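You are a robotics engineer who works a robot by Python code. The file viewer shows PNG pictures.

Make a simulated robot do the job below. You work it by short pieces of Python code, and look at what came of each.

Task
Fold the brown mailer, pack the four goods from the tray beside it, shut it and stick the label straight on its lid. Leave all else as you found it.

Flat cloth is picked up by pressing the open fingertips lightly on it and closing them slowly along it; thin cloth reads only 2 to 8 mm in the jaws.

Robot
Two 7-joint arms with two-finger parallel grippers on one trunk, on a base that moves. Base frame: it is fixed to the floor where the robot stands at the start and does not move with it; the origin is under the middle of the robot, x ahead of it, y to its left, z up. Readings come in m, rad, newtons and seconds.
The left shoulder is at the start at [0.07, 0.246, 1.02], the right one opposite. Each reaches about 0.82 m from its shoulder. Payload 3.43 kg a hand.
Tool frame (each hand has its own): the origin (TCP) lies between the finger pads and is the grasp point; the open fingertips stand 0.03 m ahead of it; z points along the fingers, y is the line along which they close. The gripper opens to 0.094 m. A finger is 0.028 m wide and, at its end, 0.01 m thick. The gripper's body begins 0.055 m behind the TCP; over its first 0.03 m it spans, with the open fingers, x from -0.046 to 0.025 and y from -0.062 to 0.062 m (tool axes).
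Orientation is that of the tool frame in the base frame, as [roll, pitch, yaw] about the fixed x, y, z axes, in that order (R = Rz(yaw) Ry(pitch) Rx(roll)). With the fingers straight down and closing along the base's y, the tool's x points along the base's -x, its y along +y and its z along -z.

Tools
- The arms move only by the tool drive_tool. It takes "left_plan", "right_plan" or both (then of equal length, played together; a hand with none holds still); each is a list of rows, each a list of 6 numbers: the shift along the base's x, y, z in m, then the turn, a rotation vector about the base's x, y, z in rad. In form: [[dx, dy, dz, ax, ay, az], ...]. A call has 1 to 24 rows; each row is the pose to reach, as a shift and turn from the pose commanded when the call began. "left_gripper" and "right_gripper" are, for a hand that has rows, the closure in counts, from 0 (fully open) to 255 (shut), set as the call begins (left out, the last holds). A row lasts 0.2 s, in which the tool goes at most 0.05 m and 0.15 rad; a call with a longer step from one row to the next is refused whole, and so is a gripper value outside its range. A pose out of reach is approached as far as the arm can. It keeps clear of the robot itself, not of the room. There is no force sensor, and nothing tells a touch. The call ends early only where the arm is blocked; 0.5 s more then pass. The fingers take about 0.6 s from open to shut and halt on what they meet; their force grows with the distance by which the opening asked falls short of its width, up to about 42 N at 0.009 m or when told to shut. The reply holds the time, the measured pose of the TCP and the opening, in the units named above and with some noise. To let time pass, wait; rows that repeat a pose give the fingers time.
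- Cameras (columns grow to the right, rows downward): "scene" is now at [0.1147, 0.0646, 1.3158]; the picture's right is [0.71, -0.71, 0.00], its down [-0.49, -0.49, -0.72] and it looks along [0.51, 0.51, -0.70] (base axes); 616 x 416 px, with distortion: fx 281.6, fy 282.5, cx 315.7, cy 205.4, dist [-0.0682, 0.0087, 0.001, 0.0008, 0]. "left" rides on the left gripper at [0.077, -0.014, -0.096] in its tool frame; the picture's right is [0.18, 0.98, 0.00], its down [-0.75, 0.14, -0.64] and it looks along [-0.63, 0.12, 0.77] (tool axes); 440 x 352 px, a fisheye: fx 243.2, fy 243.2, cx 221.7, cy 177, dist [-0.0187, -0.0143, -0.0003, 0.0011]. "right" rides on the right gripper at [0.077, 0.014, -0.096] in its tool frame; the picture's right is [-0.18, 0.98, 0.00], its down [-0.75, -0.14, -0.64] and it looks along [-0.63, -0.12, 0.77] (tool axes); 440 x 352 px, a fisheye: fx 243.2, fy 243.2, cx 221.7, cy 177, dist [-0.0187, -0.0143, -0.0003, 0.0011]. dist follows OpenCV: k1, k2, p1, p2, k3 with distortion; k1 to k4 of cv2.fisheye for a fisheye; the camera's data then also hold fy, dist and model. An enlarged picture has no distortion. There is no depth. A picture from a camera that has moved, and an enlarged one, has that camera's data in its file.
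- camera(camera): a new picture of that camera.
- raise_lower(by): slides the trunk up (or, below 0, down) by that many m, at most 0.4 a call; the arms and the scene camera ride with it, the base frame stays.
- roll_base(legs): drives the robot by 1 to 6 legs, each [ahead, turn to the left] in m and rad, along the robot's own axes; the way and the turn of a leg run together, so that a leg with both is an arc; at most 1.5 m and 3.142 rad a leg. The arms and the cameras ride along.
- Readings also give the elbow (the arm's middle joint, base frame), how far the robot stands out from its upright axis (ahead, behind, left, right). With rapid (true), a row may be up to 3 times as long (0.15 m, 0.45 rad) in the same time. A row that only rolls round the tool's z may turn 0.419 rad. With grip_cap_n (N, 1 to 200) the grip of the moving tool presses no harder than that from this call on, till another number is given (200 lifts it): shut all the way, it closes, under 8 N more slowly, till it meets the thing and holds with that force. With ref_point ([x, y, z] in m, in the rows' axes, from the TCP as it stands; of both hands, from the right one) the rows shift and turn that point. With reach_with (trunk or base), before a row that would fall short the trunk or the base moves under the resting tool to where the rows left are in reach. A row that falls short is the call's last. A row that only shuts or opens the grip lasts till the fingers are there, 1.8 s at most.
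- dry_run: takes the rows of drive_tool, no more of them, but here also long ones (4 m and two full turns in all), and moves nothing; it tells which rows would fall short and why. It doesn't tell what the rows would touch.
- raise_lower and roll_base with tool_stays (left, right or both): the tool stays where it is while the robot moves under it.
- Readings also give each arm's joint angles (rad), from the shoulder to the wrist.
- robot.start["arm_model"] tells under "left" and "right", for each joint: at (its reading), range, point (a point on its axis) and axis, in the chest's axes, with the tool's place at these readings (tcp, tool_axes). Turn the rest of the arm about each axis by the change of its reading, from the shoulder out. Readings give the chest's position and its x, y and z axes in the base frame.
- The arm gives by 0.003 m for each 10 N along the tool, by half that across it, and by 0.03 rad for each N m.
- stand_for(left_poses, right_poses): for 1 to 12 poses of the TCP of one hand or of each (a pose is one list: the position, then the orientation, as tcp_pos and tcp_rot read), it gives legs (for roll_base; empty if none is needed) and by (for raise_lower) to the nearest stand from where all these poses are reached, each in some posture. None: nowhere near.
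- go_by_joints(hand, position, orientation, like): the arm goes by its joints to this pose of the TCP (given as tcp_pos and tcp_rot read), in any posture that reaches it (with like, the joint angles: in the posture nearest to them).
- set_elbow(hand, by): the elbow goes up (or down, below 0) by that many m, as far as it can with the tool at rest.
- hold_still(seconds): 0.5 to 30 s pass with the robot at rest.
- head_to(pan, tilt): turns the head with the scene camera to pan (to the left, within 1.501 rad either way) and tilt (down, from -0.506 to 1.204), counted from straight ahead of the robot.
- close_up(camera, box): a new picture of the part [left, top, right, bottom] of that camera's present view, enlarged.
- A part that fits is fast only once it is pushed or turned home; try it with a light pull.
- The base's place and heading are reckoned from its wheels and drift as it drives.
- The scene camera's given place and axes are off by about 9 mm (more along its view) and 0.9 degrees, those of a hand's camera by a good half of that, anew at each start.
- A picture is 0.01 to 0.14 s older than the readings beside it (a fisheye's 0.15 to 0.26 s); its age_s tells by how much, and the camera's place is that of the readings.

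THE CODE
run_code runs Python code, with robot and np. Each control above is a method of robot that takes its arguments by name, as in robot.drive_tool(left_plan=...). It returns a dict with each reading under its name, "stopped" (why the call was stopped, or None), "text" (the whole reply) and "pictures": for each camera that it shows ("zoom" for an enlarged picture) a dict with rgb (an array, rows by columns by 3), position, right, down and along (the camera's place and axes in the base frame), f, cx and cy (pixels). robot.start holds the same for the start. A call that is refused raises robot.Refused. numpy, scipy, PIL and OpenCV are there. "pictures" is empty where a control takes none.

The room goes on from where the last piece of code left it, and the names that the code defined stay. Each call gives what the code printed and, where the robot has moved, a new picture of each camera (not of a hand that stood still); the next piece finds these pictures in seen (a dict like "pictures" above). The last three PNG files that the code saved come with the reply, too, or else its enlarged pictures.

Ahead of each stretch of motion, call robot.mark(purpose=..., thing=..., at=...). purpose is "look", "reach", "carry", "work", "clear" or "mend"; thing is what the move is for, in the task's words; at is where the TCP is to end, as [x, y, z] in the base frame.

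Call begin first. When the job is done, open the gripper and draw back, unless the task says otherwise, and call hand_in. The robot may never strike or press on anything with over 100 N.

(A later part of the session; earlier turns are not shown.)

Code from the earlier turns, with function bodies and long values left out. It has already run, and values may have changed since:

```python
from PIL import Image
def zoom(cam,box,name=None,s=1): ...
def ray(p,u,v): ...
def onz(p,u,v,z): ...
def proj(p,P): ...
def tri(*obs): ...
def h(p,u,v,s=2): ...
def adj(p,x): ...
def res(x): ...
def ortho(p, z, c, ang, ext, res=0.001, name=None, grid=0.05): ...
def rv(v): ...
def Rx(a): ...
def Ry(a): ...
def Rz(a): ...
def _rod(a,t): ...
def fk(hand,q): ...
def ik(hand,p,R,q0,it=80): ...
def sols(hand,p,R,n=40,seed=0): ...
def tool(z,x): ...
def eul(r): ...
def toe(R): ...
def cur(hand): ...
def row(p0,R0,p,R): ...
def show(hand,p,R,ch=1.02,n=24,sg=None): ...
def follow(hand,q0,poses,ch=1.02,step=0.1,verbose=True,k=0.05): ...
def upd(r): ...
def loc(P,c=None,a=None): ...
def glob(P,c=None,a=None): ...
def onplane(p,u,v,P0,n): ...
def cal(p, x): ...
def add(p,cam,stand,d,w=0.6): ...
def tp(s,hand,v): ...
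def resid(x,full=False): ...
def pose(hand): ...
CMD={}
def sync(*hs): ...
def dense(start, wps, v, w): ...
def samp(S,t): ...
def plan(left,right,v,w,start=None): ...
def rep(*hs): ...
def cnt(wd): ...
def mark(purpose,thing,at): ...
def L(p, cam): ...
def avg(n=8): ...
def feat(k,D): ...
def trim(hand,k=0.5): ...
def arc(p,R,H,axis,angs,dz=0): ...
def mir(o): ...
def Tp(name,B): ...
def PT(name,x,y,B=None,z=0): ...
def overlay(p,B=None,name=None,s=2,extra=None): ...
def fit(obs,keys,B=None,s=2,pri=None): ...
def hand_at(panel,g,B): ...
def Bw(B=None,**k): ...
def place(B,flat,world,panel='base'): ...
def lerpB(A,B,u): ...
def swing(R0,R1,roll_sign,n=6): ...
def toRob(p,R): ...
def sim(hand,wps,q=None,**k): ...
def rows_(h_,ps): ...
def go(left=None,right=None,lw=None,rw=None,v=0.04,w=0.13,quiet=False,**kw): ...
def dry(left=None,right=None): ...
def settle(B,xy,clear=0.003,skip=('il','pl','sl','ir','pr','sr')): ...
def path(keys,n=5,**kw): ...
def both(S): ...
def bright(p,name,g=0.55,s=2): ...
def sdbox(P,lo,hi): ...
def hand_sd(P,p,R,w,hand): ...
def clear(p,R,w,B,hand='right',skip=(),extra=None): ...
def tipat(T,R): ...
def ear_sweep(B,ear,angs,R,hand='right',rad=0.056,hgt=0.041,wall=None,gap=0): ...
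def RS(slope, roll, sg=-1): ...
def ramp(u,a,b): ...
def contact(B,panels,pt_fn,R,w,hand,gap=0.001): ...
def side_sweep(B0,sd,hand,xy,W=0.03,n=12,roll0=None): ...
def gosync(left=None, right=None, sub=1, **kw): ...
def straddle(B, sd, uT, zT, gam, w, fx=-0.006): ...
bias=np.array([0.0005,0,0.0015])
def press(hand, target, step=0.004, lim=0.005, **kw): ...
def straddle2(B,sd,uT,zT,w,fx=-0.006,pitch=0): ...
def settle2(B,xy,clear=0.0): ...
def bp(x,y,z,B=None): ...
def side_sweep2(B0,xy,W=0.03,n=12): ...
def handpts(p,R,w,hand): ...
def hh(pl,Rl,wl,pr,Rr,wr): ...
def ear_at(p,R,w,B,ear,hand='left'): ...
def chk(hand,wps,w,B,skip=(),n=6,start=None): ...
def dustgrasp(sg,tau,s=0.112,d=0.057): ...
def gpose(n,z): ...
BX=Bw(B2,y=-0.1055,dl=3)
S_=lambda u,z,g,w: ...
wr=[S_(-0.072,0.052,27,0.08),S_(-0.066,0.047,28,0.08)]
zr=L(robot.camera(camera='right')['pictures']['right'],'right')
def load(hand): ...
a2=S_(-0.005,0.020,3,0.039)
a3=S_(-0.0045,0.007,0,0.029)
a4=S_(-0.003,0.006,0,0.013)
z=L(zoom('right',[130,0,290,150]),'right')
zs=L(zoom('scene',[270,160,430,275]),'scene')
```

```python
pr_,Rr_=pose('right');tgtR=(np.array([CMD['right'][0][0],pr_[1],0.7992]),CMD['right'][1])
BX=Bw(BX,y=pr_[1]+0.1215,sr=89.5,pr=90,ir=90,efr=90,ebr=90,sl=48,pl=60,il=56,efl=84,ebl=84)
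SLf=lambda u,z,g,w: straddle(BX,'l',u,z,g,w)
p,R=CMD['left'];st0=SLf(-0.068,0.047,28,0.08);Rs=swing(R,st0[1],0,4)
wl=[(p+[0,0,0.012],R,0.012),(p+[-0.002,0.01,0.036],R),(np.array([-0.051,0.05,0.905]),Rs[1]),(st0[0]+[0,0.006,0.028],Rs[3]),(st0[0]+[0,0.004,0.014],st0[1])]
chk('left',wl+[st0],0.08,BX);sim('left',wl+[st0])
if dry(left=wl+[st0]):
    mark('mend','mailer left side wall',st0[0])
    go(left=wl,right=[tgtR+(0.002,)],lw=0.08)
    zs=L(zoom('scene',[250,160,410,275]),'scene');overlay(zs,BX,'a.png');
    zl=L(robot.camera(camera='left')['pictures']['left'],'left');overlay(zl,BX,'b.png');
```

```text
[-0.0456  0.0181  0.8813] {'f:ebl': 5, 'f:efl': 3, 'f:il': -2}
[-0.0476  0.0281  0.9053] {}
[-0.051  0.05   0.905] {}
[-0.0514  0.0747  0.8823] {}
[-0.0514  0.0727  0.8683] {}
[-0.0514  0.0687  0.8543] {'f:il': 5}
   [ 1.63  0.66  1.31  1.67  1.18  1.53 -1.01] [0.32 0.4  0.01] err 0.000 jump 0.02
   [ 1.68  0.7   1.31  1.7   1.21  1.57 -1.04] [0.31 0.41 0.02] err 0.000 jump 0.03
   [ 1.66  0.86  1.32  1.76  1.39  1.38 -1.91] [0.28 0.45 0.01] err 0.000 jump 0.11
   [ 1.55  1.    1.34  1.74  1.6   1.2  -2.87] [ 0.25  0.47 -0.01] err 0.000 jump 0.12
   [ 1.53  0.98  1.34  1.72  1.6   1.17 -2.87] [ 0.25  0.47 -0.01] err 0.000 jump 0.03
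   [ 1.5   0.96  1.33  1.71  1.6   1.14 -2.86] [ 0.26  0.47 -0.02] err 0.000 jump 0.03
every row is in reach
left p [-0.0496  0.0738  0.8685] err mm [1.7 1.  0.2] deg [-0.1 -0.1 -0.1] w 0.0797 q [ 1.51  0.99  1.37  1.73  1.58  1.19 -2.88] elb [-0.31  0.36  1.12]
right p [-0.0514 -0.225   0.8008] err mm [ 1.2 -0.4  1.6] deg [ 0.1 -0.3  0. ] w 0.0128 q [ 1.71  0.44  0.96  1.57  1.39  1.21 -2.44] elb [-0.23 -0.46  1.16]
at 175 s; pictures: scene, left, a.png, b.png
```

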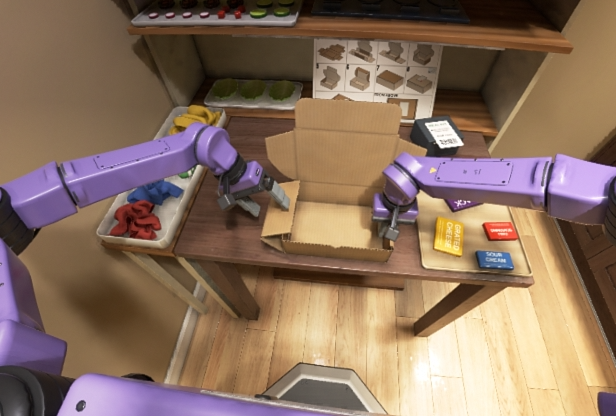

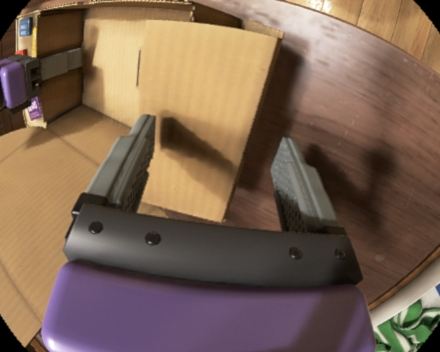

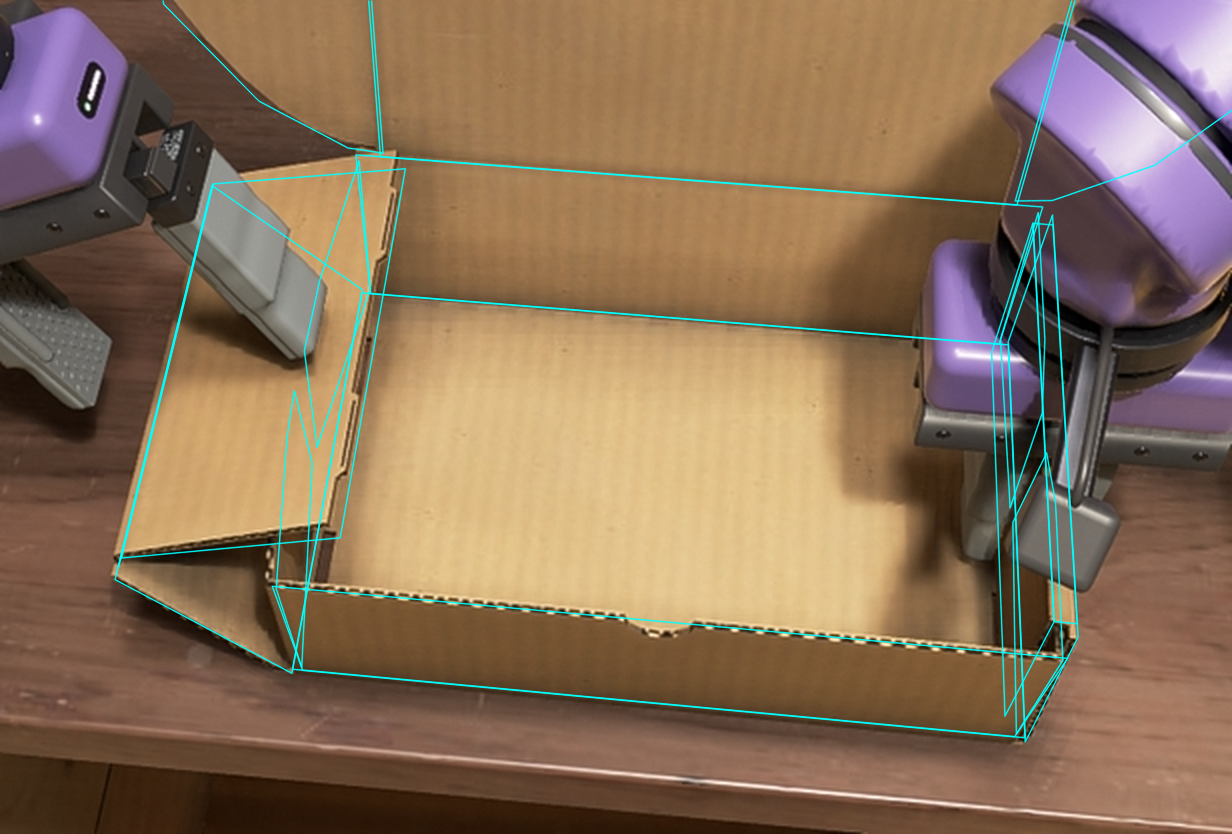

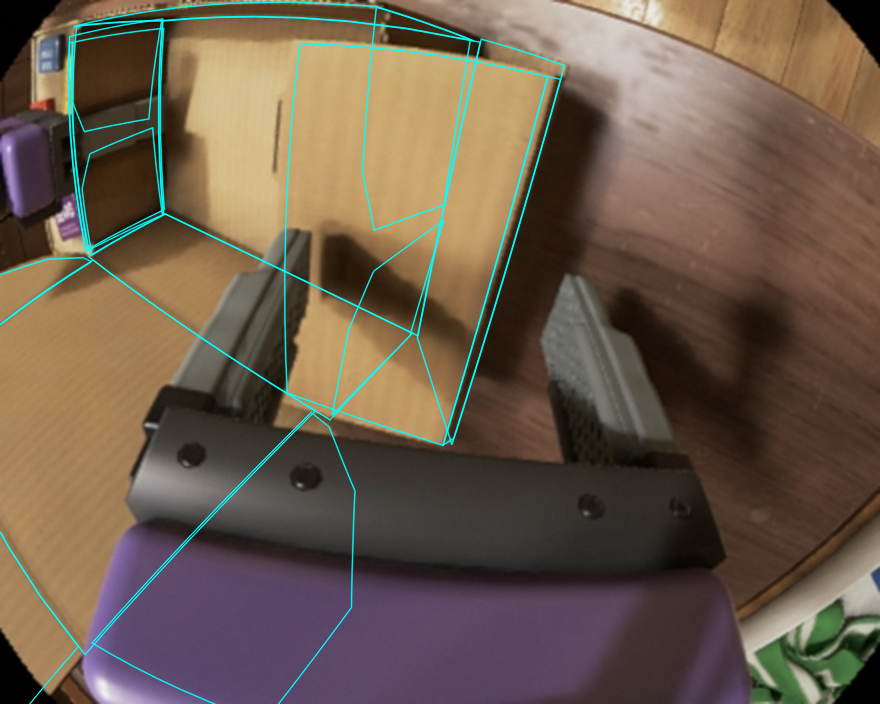

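```python
pr_,Rr_=CMD['right']
go(left=[SLf(-0.066,0.048,28,0.08)],right=[(pr_+[0,0.001,0.002],Rr_,0.002),(pr_+[0,0.009,0.004],Rr_,0.009)],rw=0.036,v=0.008)
z=L(zoom('right',[130,0,290,150]),'right');bright(z,'a.png',0.7)
```

```text
left p [-0.051   0.0662  0.8533] err mm [ 0.3 -0.5 -2. ] deg [-0.1  0.   0.1] w 0.0797 q [ 1.48  0.97  1.36  1.72  1.58  1.16 -2.86] elb [-0.3   0.36  1.11]
right p [-0.0512 -0.2159  0.8044] err mm [ 1.4 -0.3  1.2] deg [0.1 0.2 0. ] w 0.0359 q [ 1.72  0.42  0.98  1.56  1.4   1.23 -2.44] elb [-0.23 -0.45  1.16]
at 176 s; pictures: scene, right, left, a.png
```

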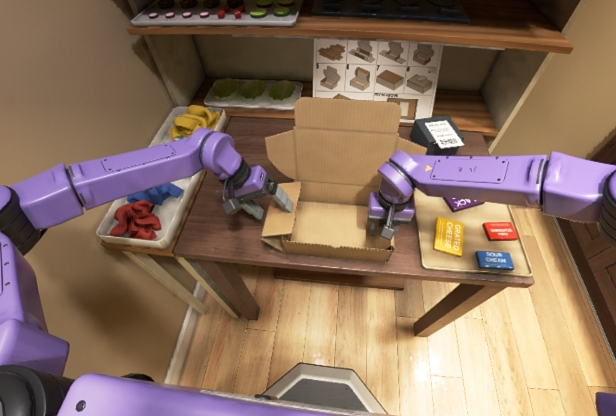

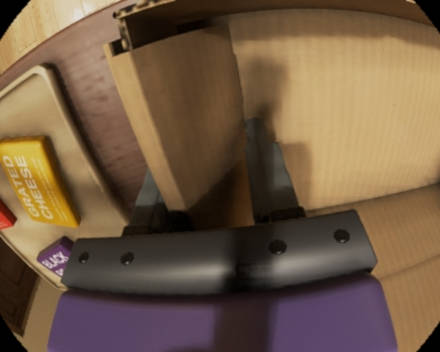

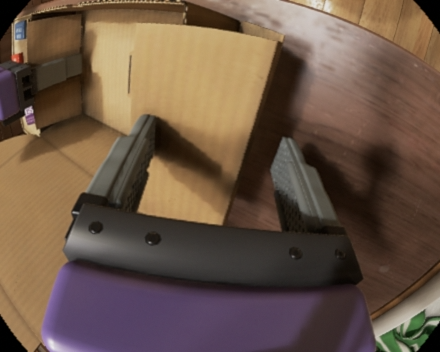

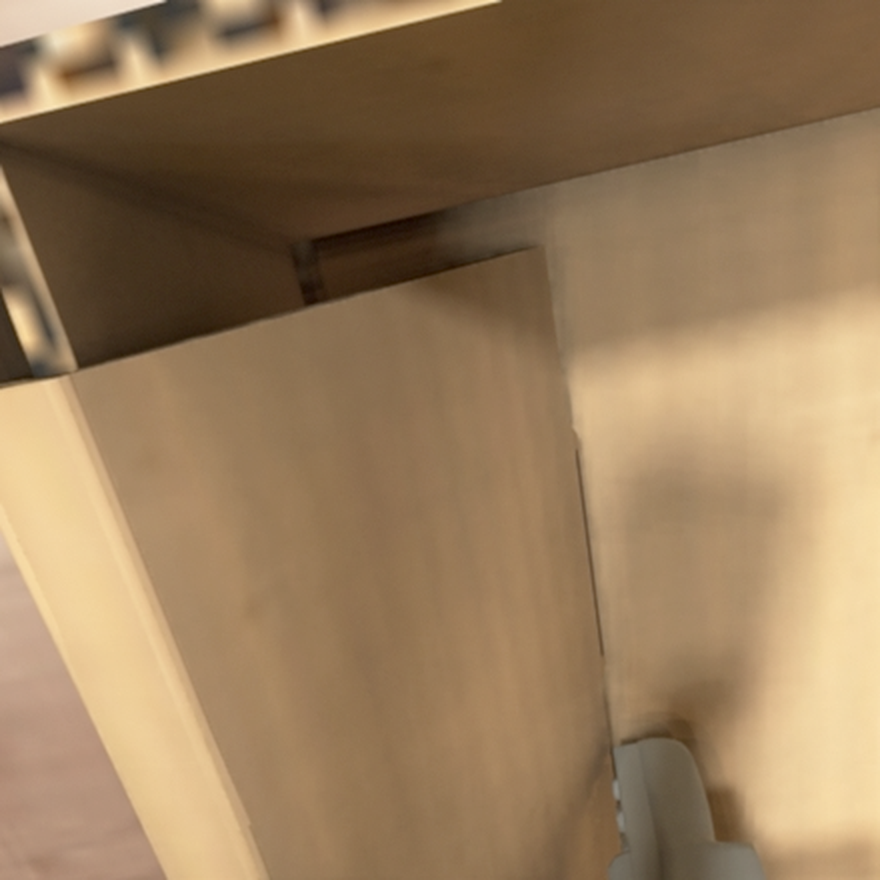

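```python
z=L(zoom('right',[205,55,280,130]),'right');bright(z,'a.png',0.6)
z=L(zoom('left',[70,25,145,110]),'left');bright(z,'b.png',0.6)
z=L(zoom('right',[90,0,165,75]),'right');bright(z,'c.png',0.6)
```

```text
at 176 s; pictures: a.png, b.png, c.png
```

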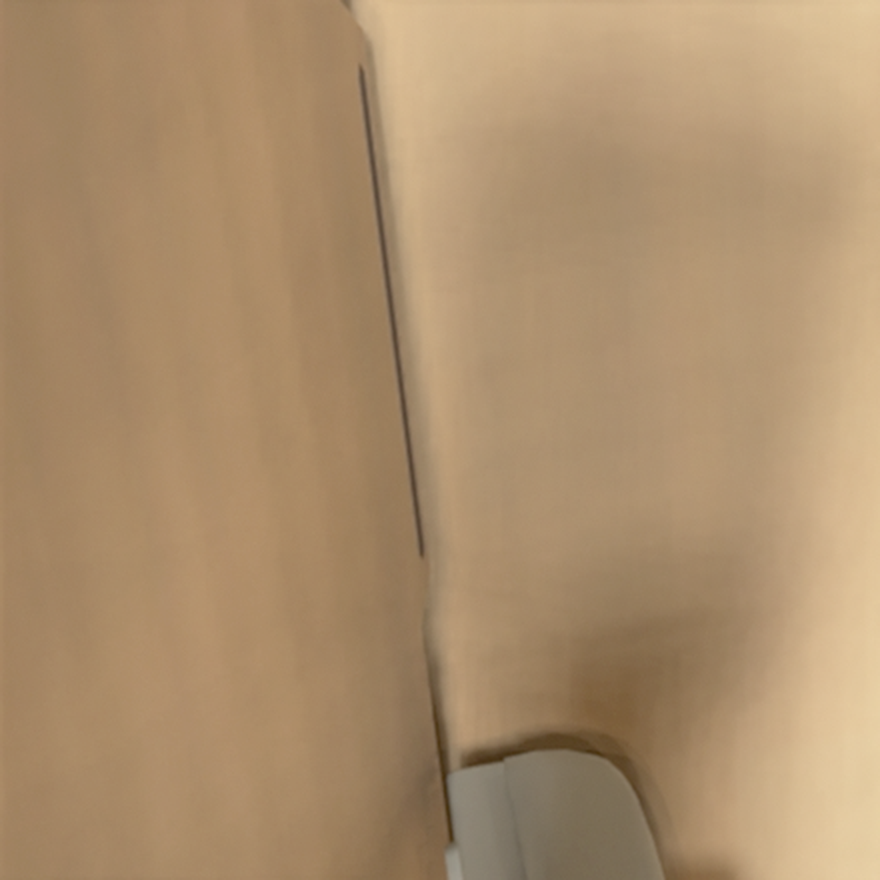

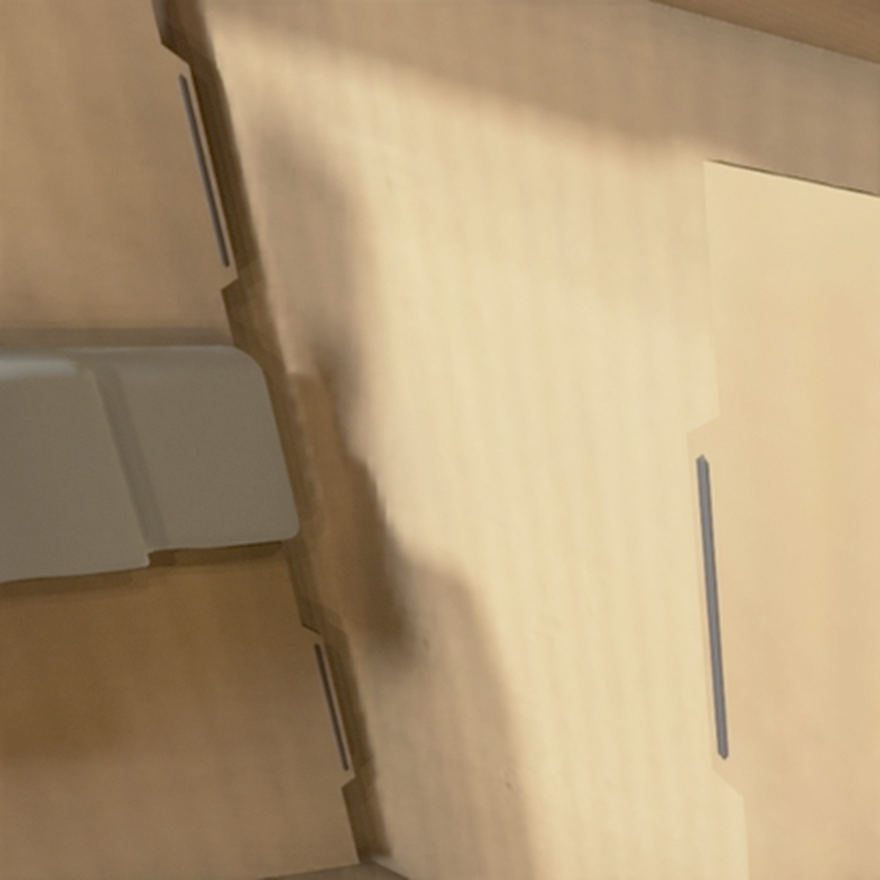

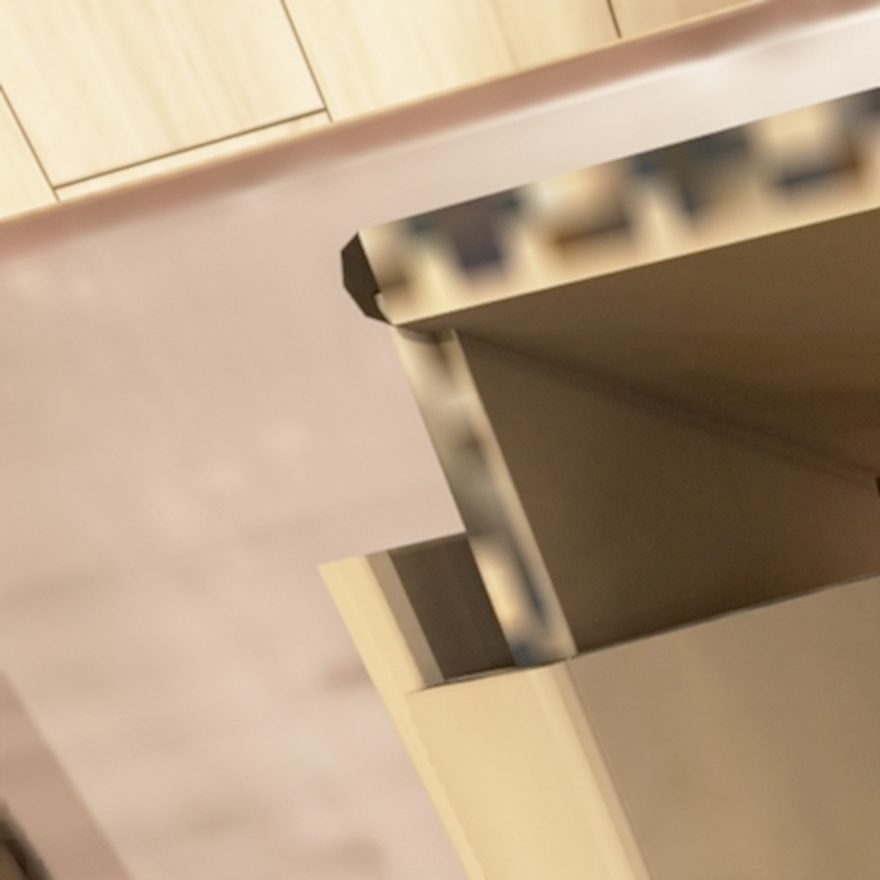

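```python
pr_,Rr_=CMD['right'];home=np.array([pr_[0],pr_[1]-0.009,0.7985])
mark('mend','mailer right inner flap',home)
go(right=[(home,Rr_,0.005)],rw=0.0,grip_cap_n=25)
upd(robot.hold_still(seconds=0.5));rep('right')
z=L(zoom('left',[50,25,125,110]),'left');bright(z,'b.png',0.55)
z=L(zoom('right',[180,40,260,130]),'right');bright(z,'a.png',0.6)
```

```text
right p [-0.0523 -0.2239  0.8011] err mm [0.3 0.6 2.6] deg [0.4 0.2 0. ] w 0.0137 q [ 1.71  0.44  0.97  1.57  1.4   1.21 -2.45] elb [-0.23 -0.46  1.16]
right p [-0.0523 -0.2245  0.801 ] err mm [0.4 0.1 2.5] deg [ 0. -0.  0.] w 0.0131 q [ 1.71  0.44  0.96  1.57  1.39  1.22 -2.44] elb [-0.23 -0.46  1.16]
at 178 s; pictures: scene, right, b.png, a.png
```

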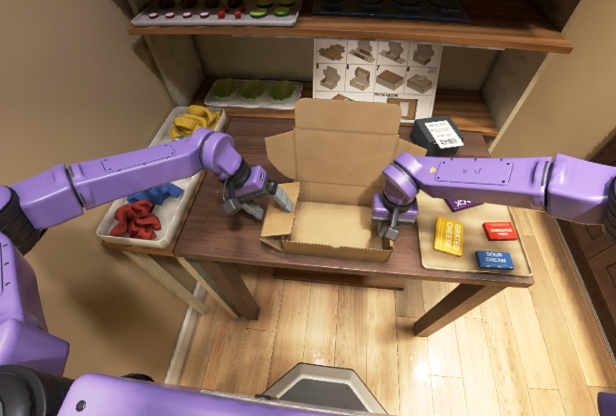

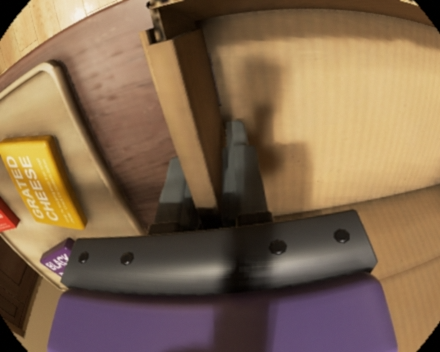

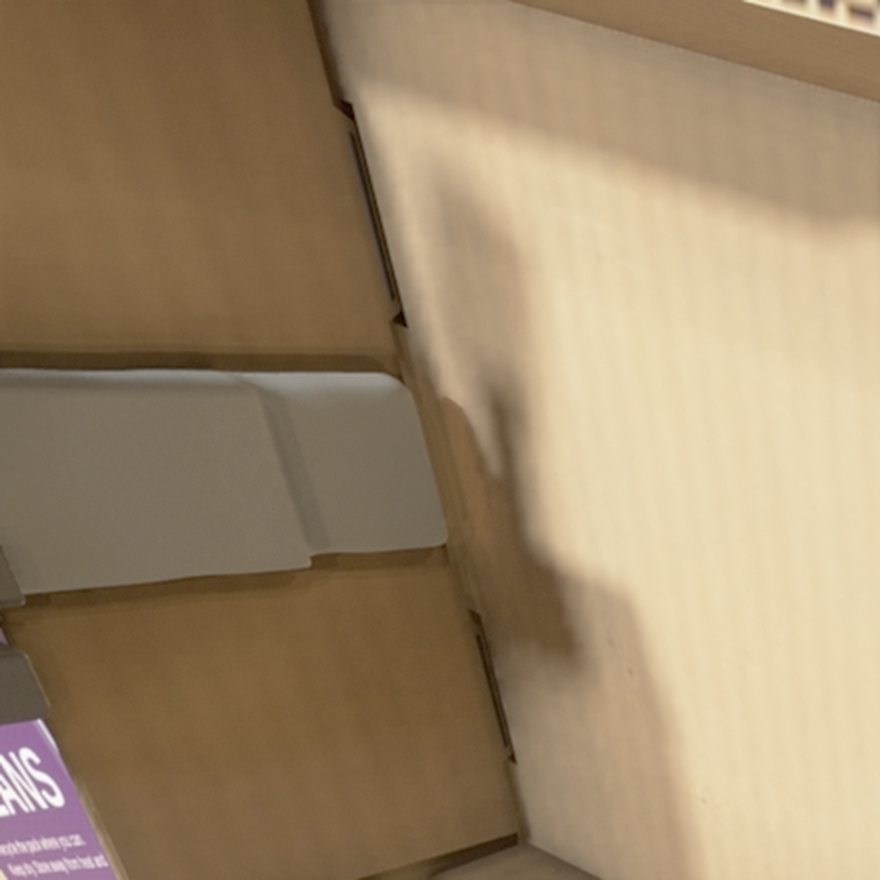

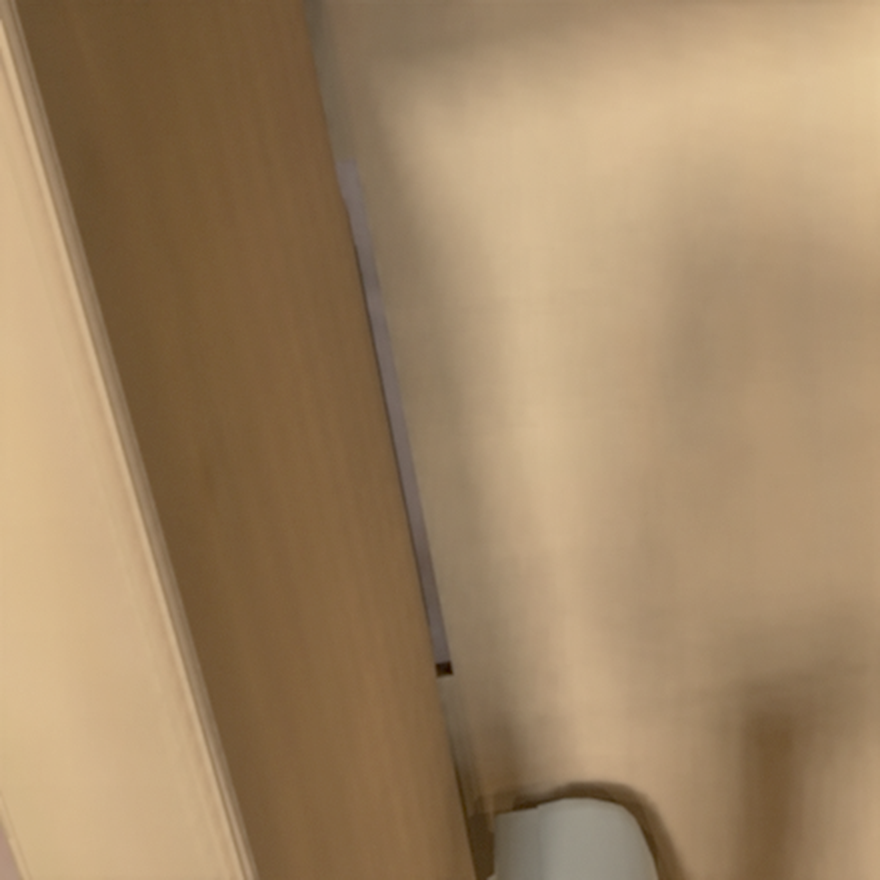

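```python
zb0=L(zoom('left',[50,25,125,110]),'left')
mark('work','mailer right inner flap',home+[0,0,-0.002])
go(right=[(home+[0,0,-0.002],Rr_,0.001)],rw=0.0,grip_cap_n=5)
zb1=L(zoom('left',[50,25,125,110]),'left')
def cmp(a,b,box,name,s=4,g=0.55):
    ims=[np.array(Image.fromarray(x['rgb']).crop(box).resize(((box[2]-box[0])*s,(box[3]-box[1])*s),Image.LANCZOS)) for x in(a,b)]
    Image.fromarray((255*(np.hstack(ims)/255.)**g).astype(np.uint8)).save(name)
cmp(zb0,zb1,(140,20,230,190),'b.png',s=6)
z=L(zoom('right',[130,0,290,150]),'right');bright(z,'a.png',0.7)
```

```text
right p [-0.0526 -0.2232  0.8008] err mm [0.1 1.4 4.3] deg [ 0. -0.  0.] w 0.0136 q [ 1.71  0.44  0.96  1.57  1.39  1.22 -2.44] elb [-0.23 -0.46  1.16]
at 179 s; pictures: scene, b.png, a.png
```

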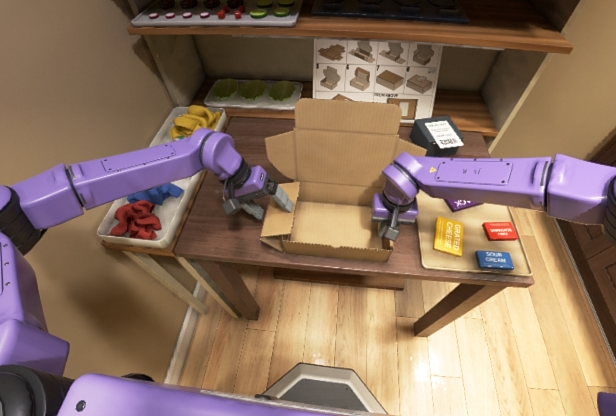

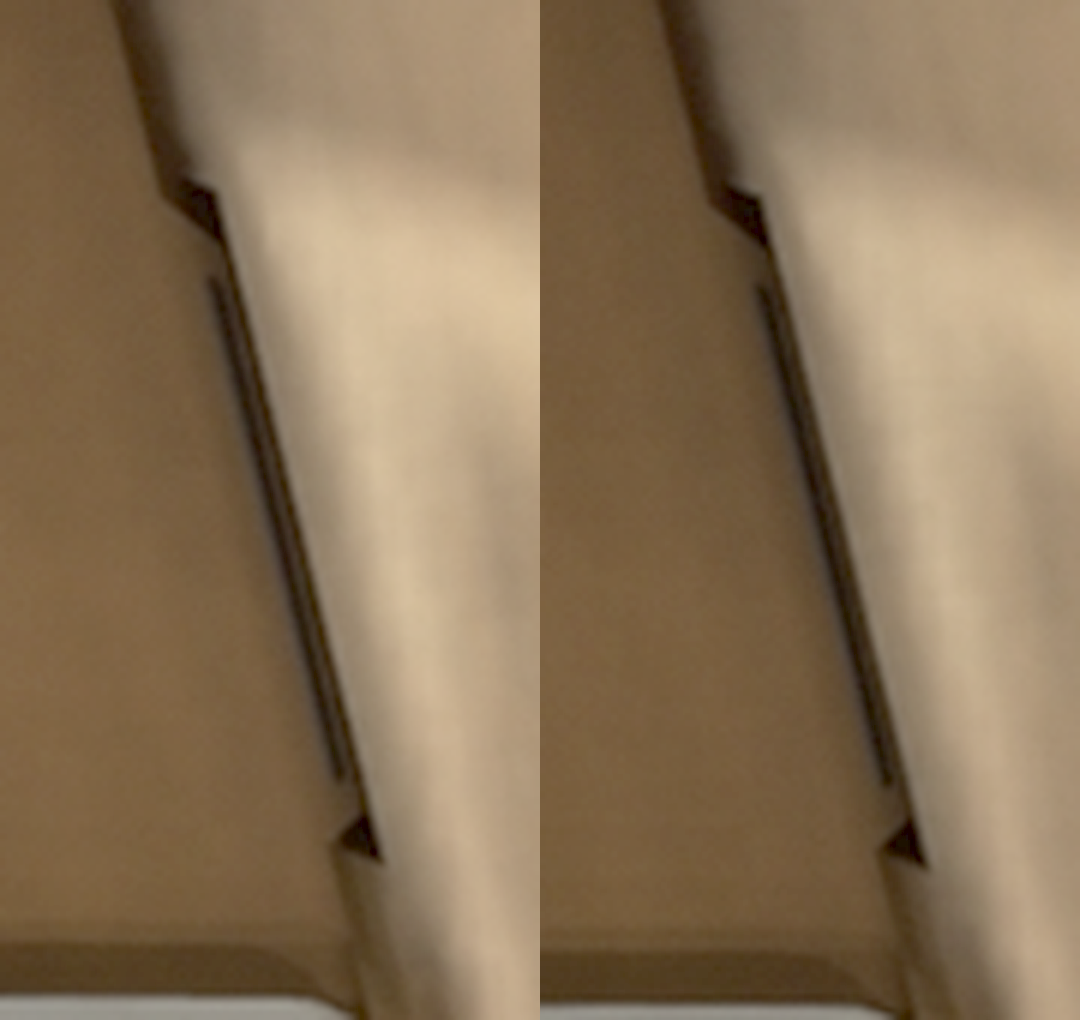

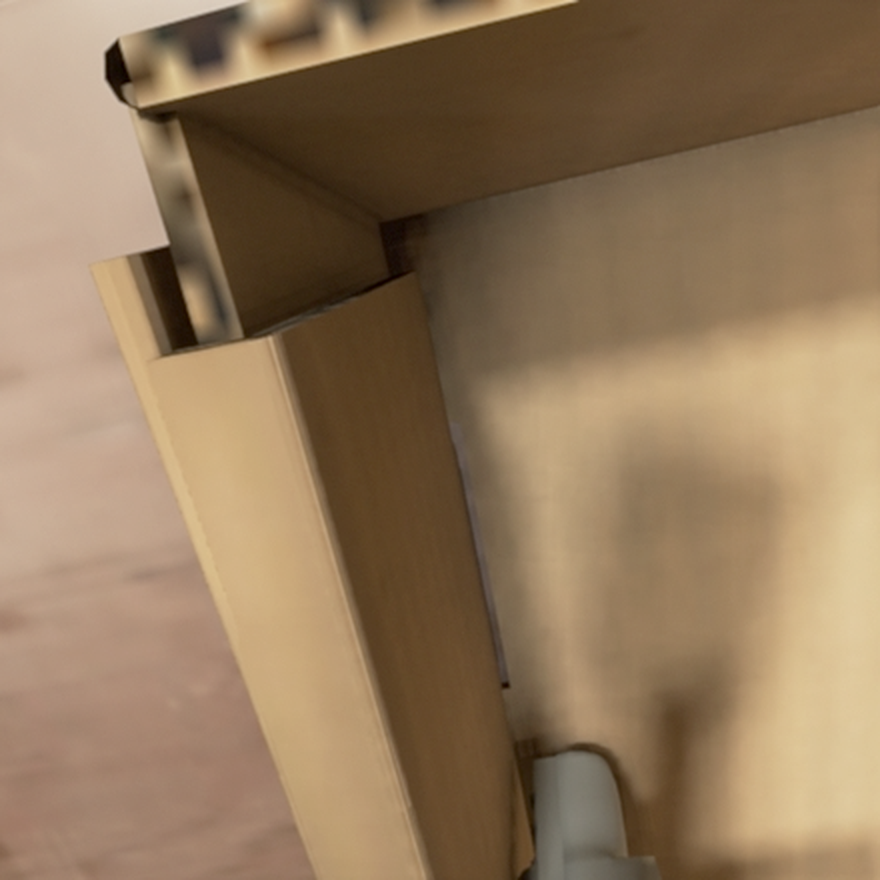

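```python
go(right=[CMD['right']],rw=0.03)
zb2=L(zoom('left',[50,25,125,110]),'left')
cmp(zb1,zb2,(140,20,250,190),'b.png',s=6)
z=L(zoom('right',[130,0,290,150]),'right');bright(z,'a.png',0.7)
```

```text
right p [-0.0523 -0.2239  0.7978] err mm [0.3 0.6 1.3] deg [ 0. -0.  0.] w 0.03 q [ 1.71  0.44  0.96  1.56  1.39  1.21 -2.44] elb [-0.22 -0.46  1.16]
at 180 s; pictures: scene, right, b.png, a.png
```

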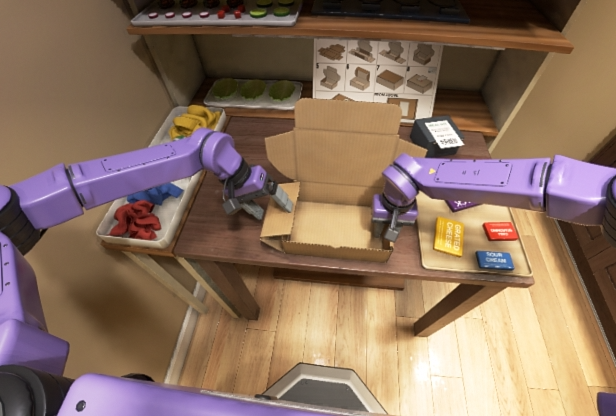

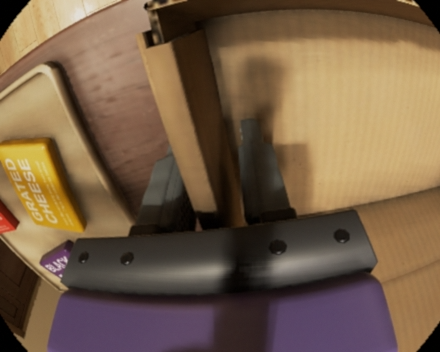

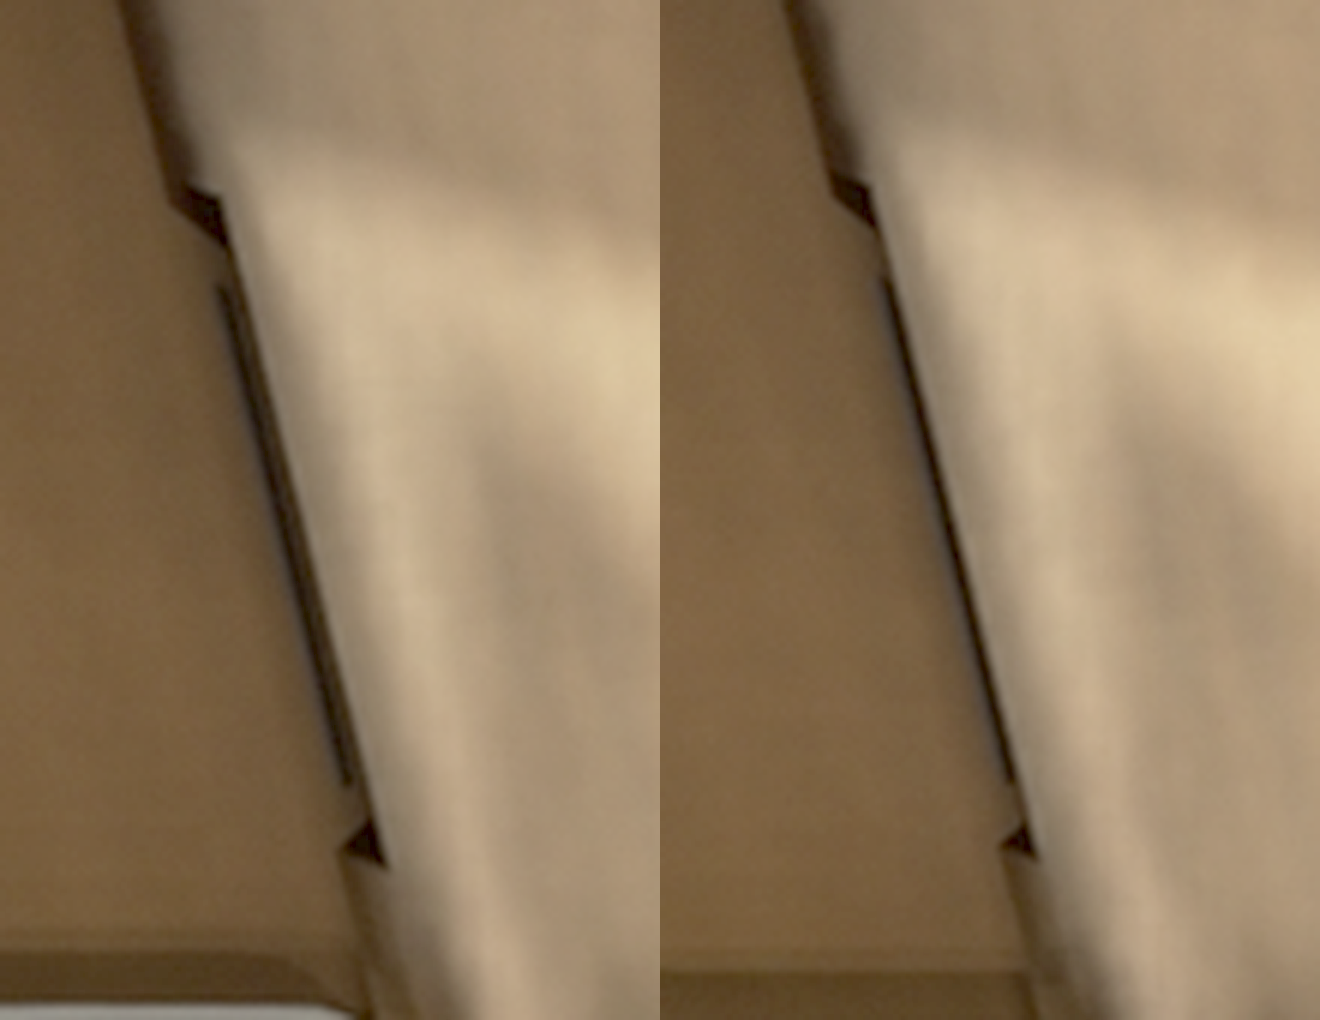

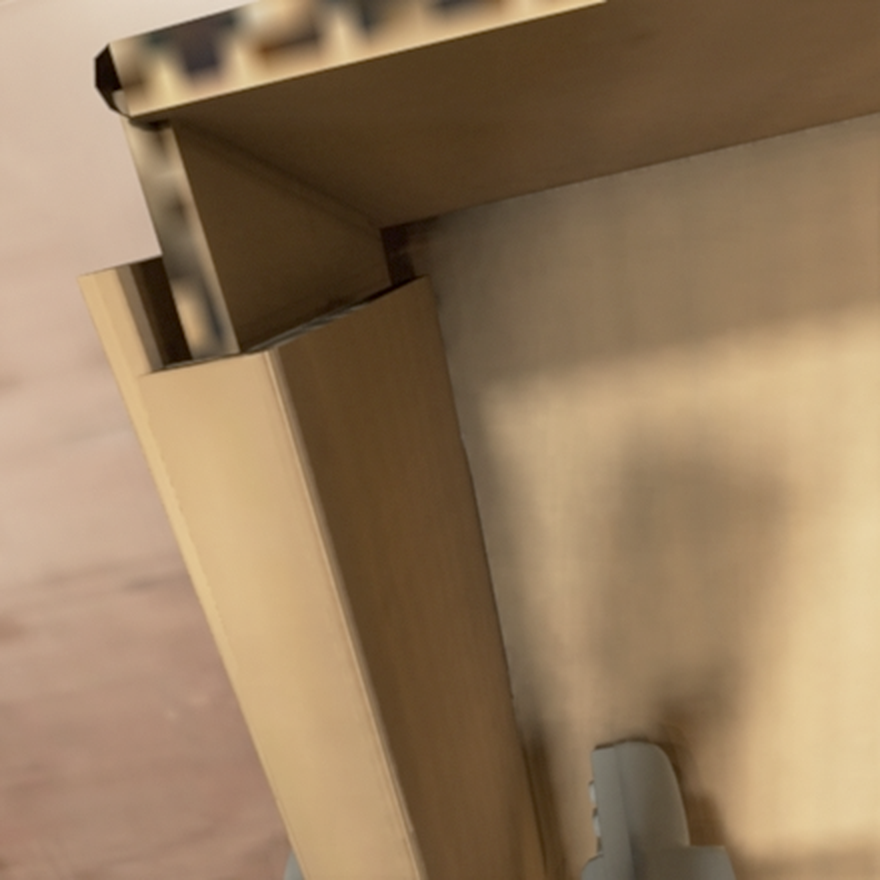

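```python
BX['y']=-0.1026
pr_,Rr_=CMD['right']
mark('mend','mailer left side wall',SLf(-0.004,0.033,8,0.05)[0])
go(left=[SLf(-0.06,0.049,28,0.08)],right=[(np.array([pr_[0],pr_[1],0.7895]),Rr_,0.005)],v=0.005)
go(left=[SLf(-0.05,0.049,28,0.08),SLf(-0.036,0.053,29,0.08),SLf(-0.028,0.053,29,0.08)],v=0.015)
if load('left')<0.0045:
    go(left=[SLf(-0.004,0.056,26,0.05),SLf(-0.003,0.052,17,0.05)],lw=0.05,v=0.012,w=0.08,grip_cap_n=20)
    if load('left')<0.0045:
        go(left=[SLf(-0.003,0.044,12,0.05),SLf(-0.004,0.033,8,0.05)],v=0.008,w=0.08)
rep('right')
zs=L(zoom('scene',[260,160,420,275]),'scene');overlay(zs,Bw(BX,sl=88,pl=68,il=64,efl=90,ebl=90),'a.png');
z=L(zoom('right',[130,0,290,150]),'right');bright(z,'b.png',0.7)
```

```text
left p [-0.0513  0.0605  0.8547] err mm [ 0.1 -0.7 -1.6] deg [-0.1  0.   0.1] w 0.0797 q [ 1.49  0.96  1.36  1.72  1.57  1.15 -2.84] elb [-0.3   0.36  1.12]
right p [-0.0522 -0.2249  0.7926] err mm [ 0.4 -0.3  3.1] deg [ 0.3 -0.  -0.1] w 0.0301 q [ 1.7   0.44  0.96  1.56  1.38  1.2  -2.44] elb [-0.23 -0.46  1.16]
left p [-0.0516  0.0291  0.8599] err mm [-0.  -0.9 -0.7] deg [ 0.2 -0.  -0.1] w 0.0797 q [ 1.43  0.9   1.42  1.72  1.52  1.14 -2.77] elb [-0.29  0.34  1.11]
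left p [-0.0507  0.0084  0.8496] err mm [ 0.9 -1.9 -0.4] deg [ 0.1 -0.1  0. ] w 0.0567 q [ 1.53  0.75  1.32  1.7   1.35  1.25 -2.59] elb [-0.26  0.31  1.13]
left p [-0.0508  0.0063  0.829 ] err mm [0.8 0.4 0.8] deg [ 0.1 -0.3  0.1] w 0.0501 q [ 1.56  0.64  1.24  1.65  1.24  1.31 -2.51] elb [-0.24  0.29  1.13]
right p [-0.0522 -0.2249  0.7926] err mm [ 0.4 -0.3  3.1] deg [ 0.3 -0.  -0.1] w 0.03 q [ 1.67  0.45  0.99  1.55  1.35  1.21 -2.44] elb [-0.23 -0.46  1.15]
at 184 s; pictures: scene, right, left, a.png, b.png
```

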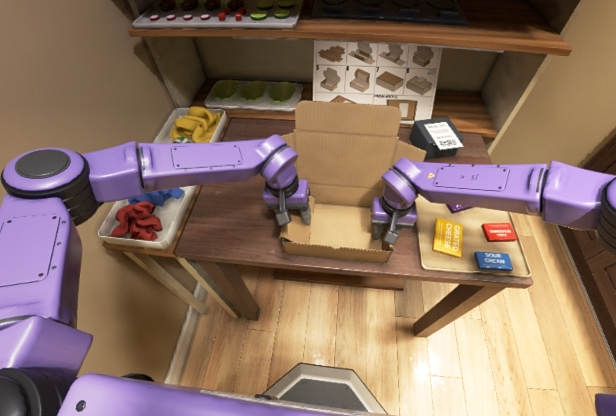

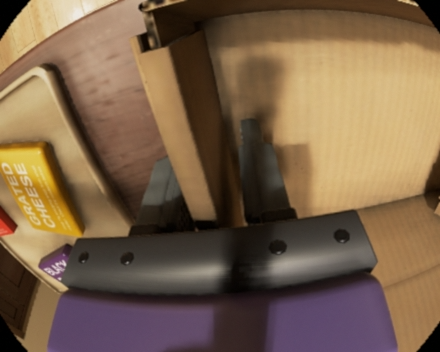

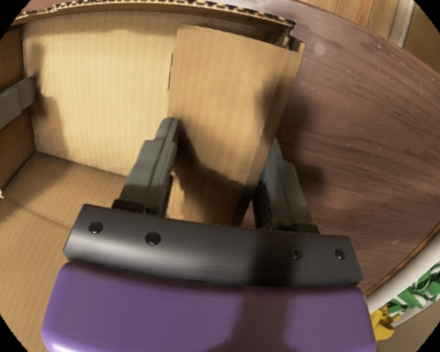

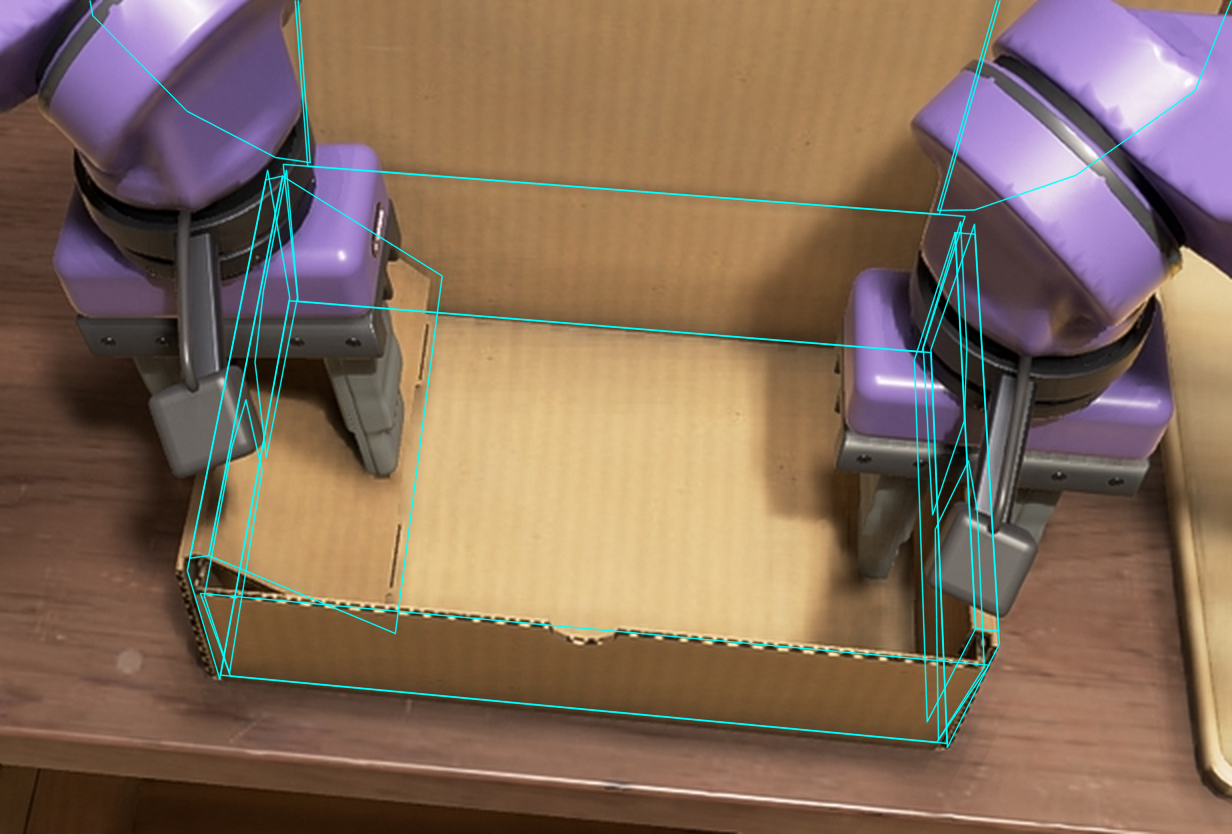

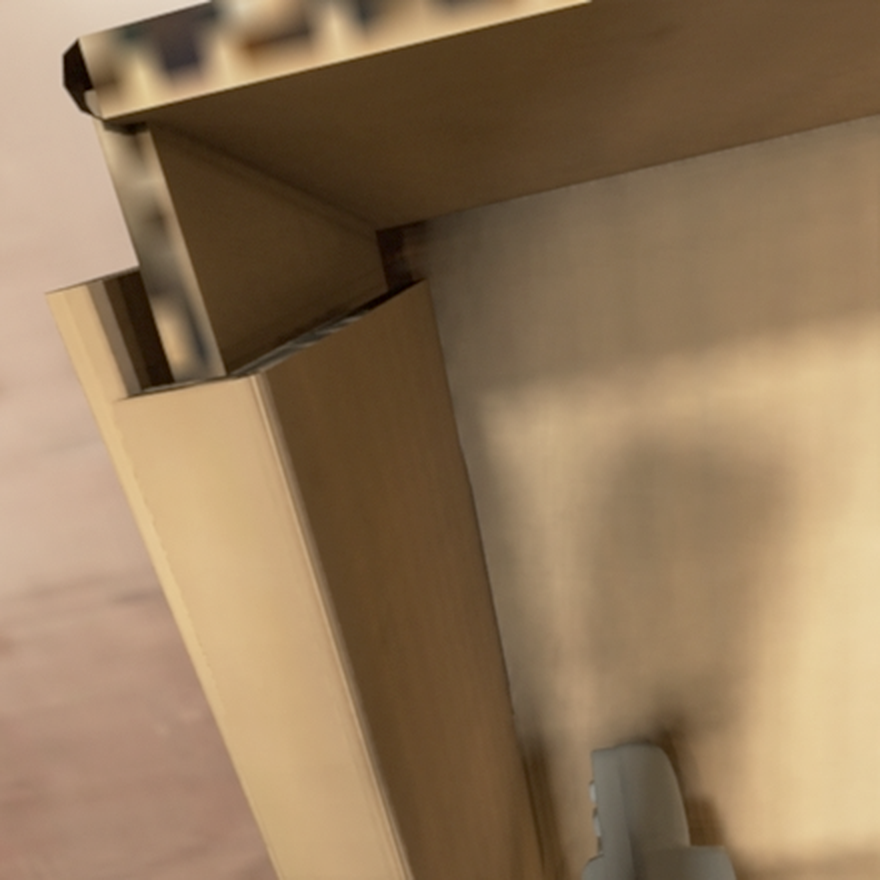

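```python
pr_,Rr_=CMD['right']
a2=SLf(-0.007,0.021,3,0.039);a3=SLf(-0.009,0.007,0,0.029);a4=SLf(-0.003,0.0065,0,0.013)
mark('work','mailer left inner flap',a4[0])
go(left=[a2],right=[(pr_+[0,-0.002,0.014],Rr_)],lw=0.039,v=0.008,grip_cap_n=20)
if load('left')<0.005:
    go(left=[a3],lw=0.029,v=0.008)
    if load('left')<0.005:
        go(left=[a4+(0.002,),a4],lw=0.0,grip_cap_n=25)
        go(left=[(a4[0]+[0,0,-0.002],a4[1],0.001)],lw=0.0,grip_cap_n=5)
z=L(zoom('left',[140,0,320,150]),'left');bright(z,'a.png',0.7)
z=L(zoom('right',[130,0,290,150]),'right');bright(z,'b.png',0.7)
```

```text
left p [-0.0519  0.0113  0.8153] err mm [-0.3 -0.3  1.3] deg [-0.1 -0.2  0. ] w 0.0396 q [ 1.57  0.59  1.19  1.62  1.19  1.35 -2.49] elb [-0.23  0.28  1.13]
right p [-0.0525 -0.2281  0.8048] err mm [ 0.1 -1.5  1.3] deg [ 0.1  0.1 -0.1] w 0.03 q [ 1.7   0.46  0.99  1.57  1.36  1.23 -2.45] elb [-0.23 -0.46  1.16]
left p [-0.0523  0.0167  0.8008] err mm [-0.8 -0.2  1.8] deg [-0.  -0.3 -0.1] w 0.029 q [ 1.56  0.56  1.16  1.6   1.16  1.35 -2.47] elb [-0.23  0.27  1.13]
left p [-0.0521  0.0191  0.7989] err mm [-0.5  0.2  0.4] deg [-0.1  0.1  0. ] w 0.0131 q [ 1.56  0.56  1.15  1.6   1.16  1.35 -2.48] elb [-0.23  0.27  1.13]
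left p [-0.052   0.0187  0.7988] err mm [-0.4 -0.2  2.3] deg [-0.1 -0.1  0. ] w 0.0137 q [ 1.56  0.56  1.15  1.6   1.17  1.35 -2.48] elb [-0.23  0.27  1.13]
at 189 s; pictures: scene, right, left, a.png, b.png
```

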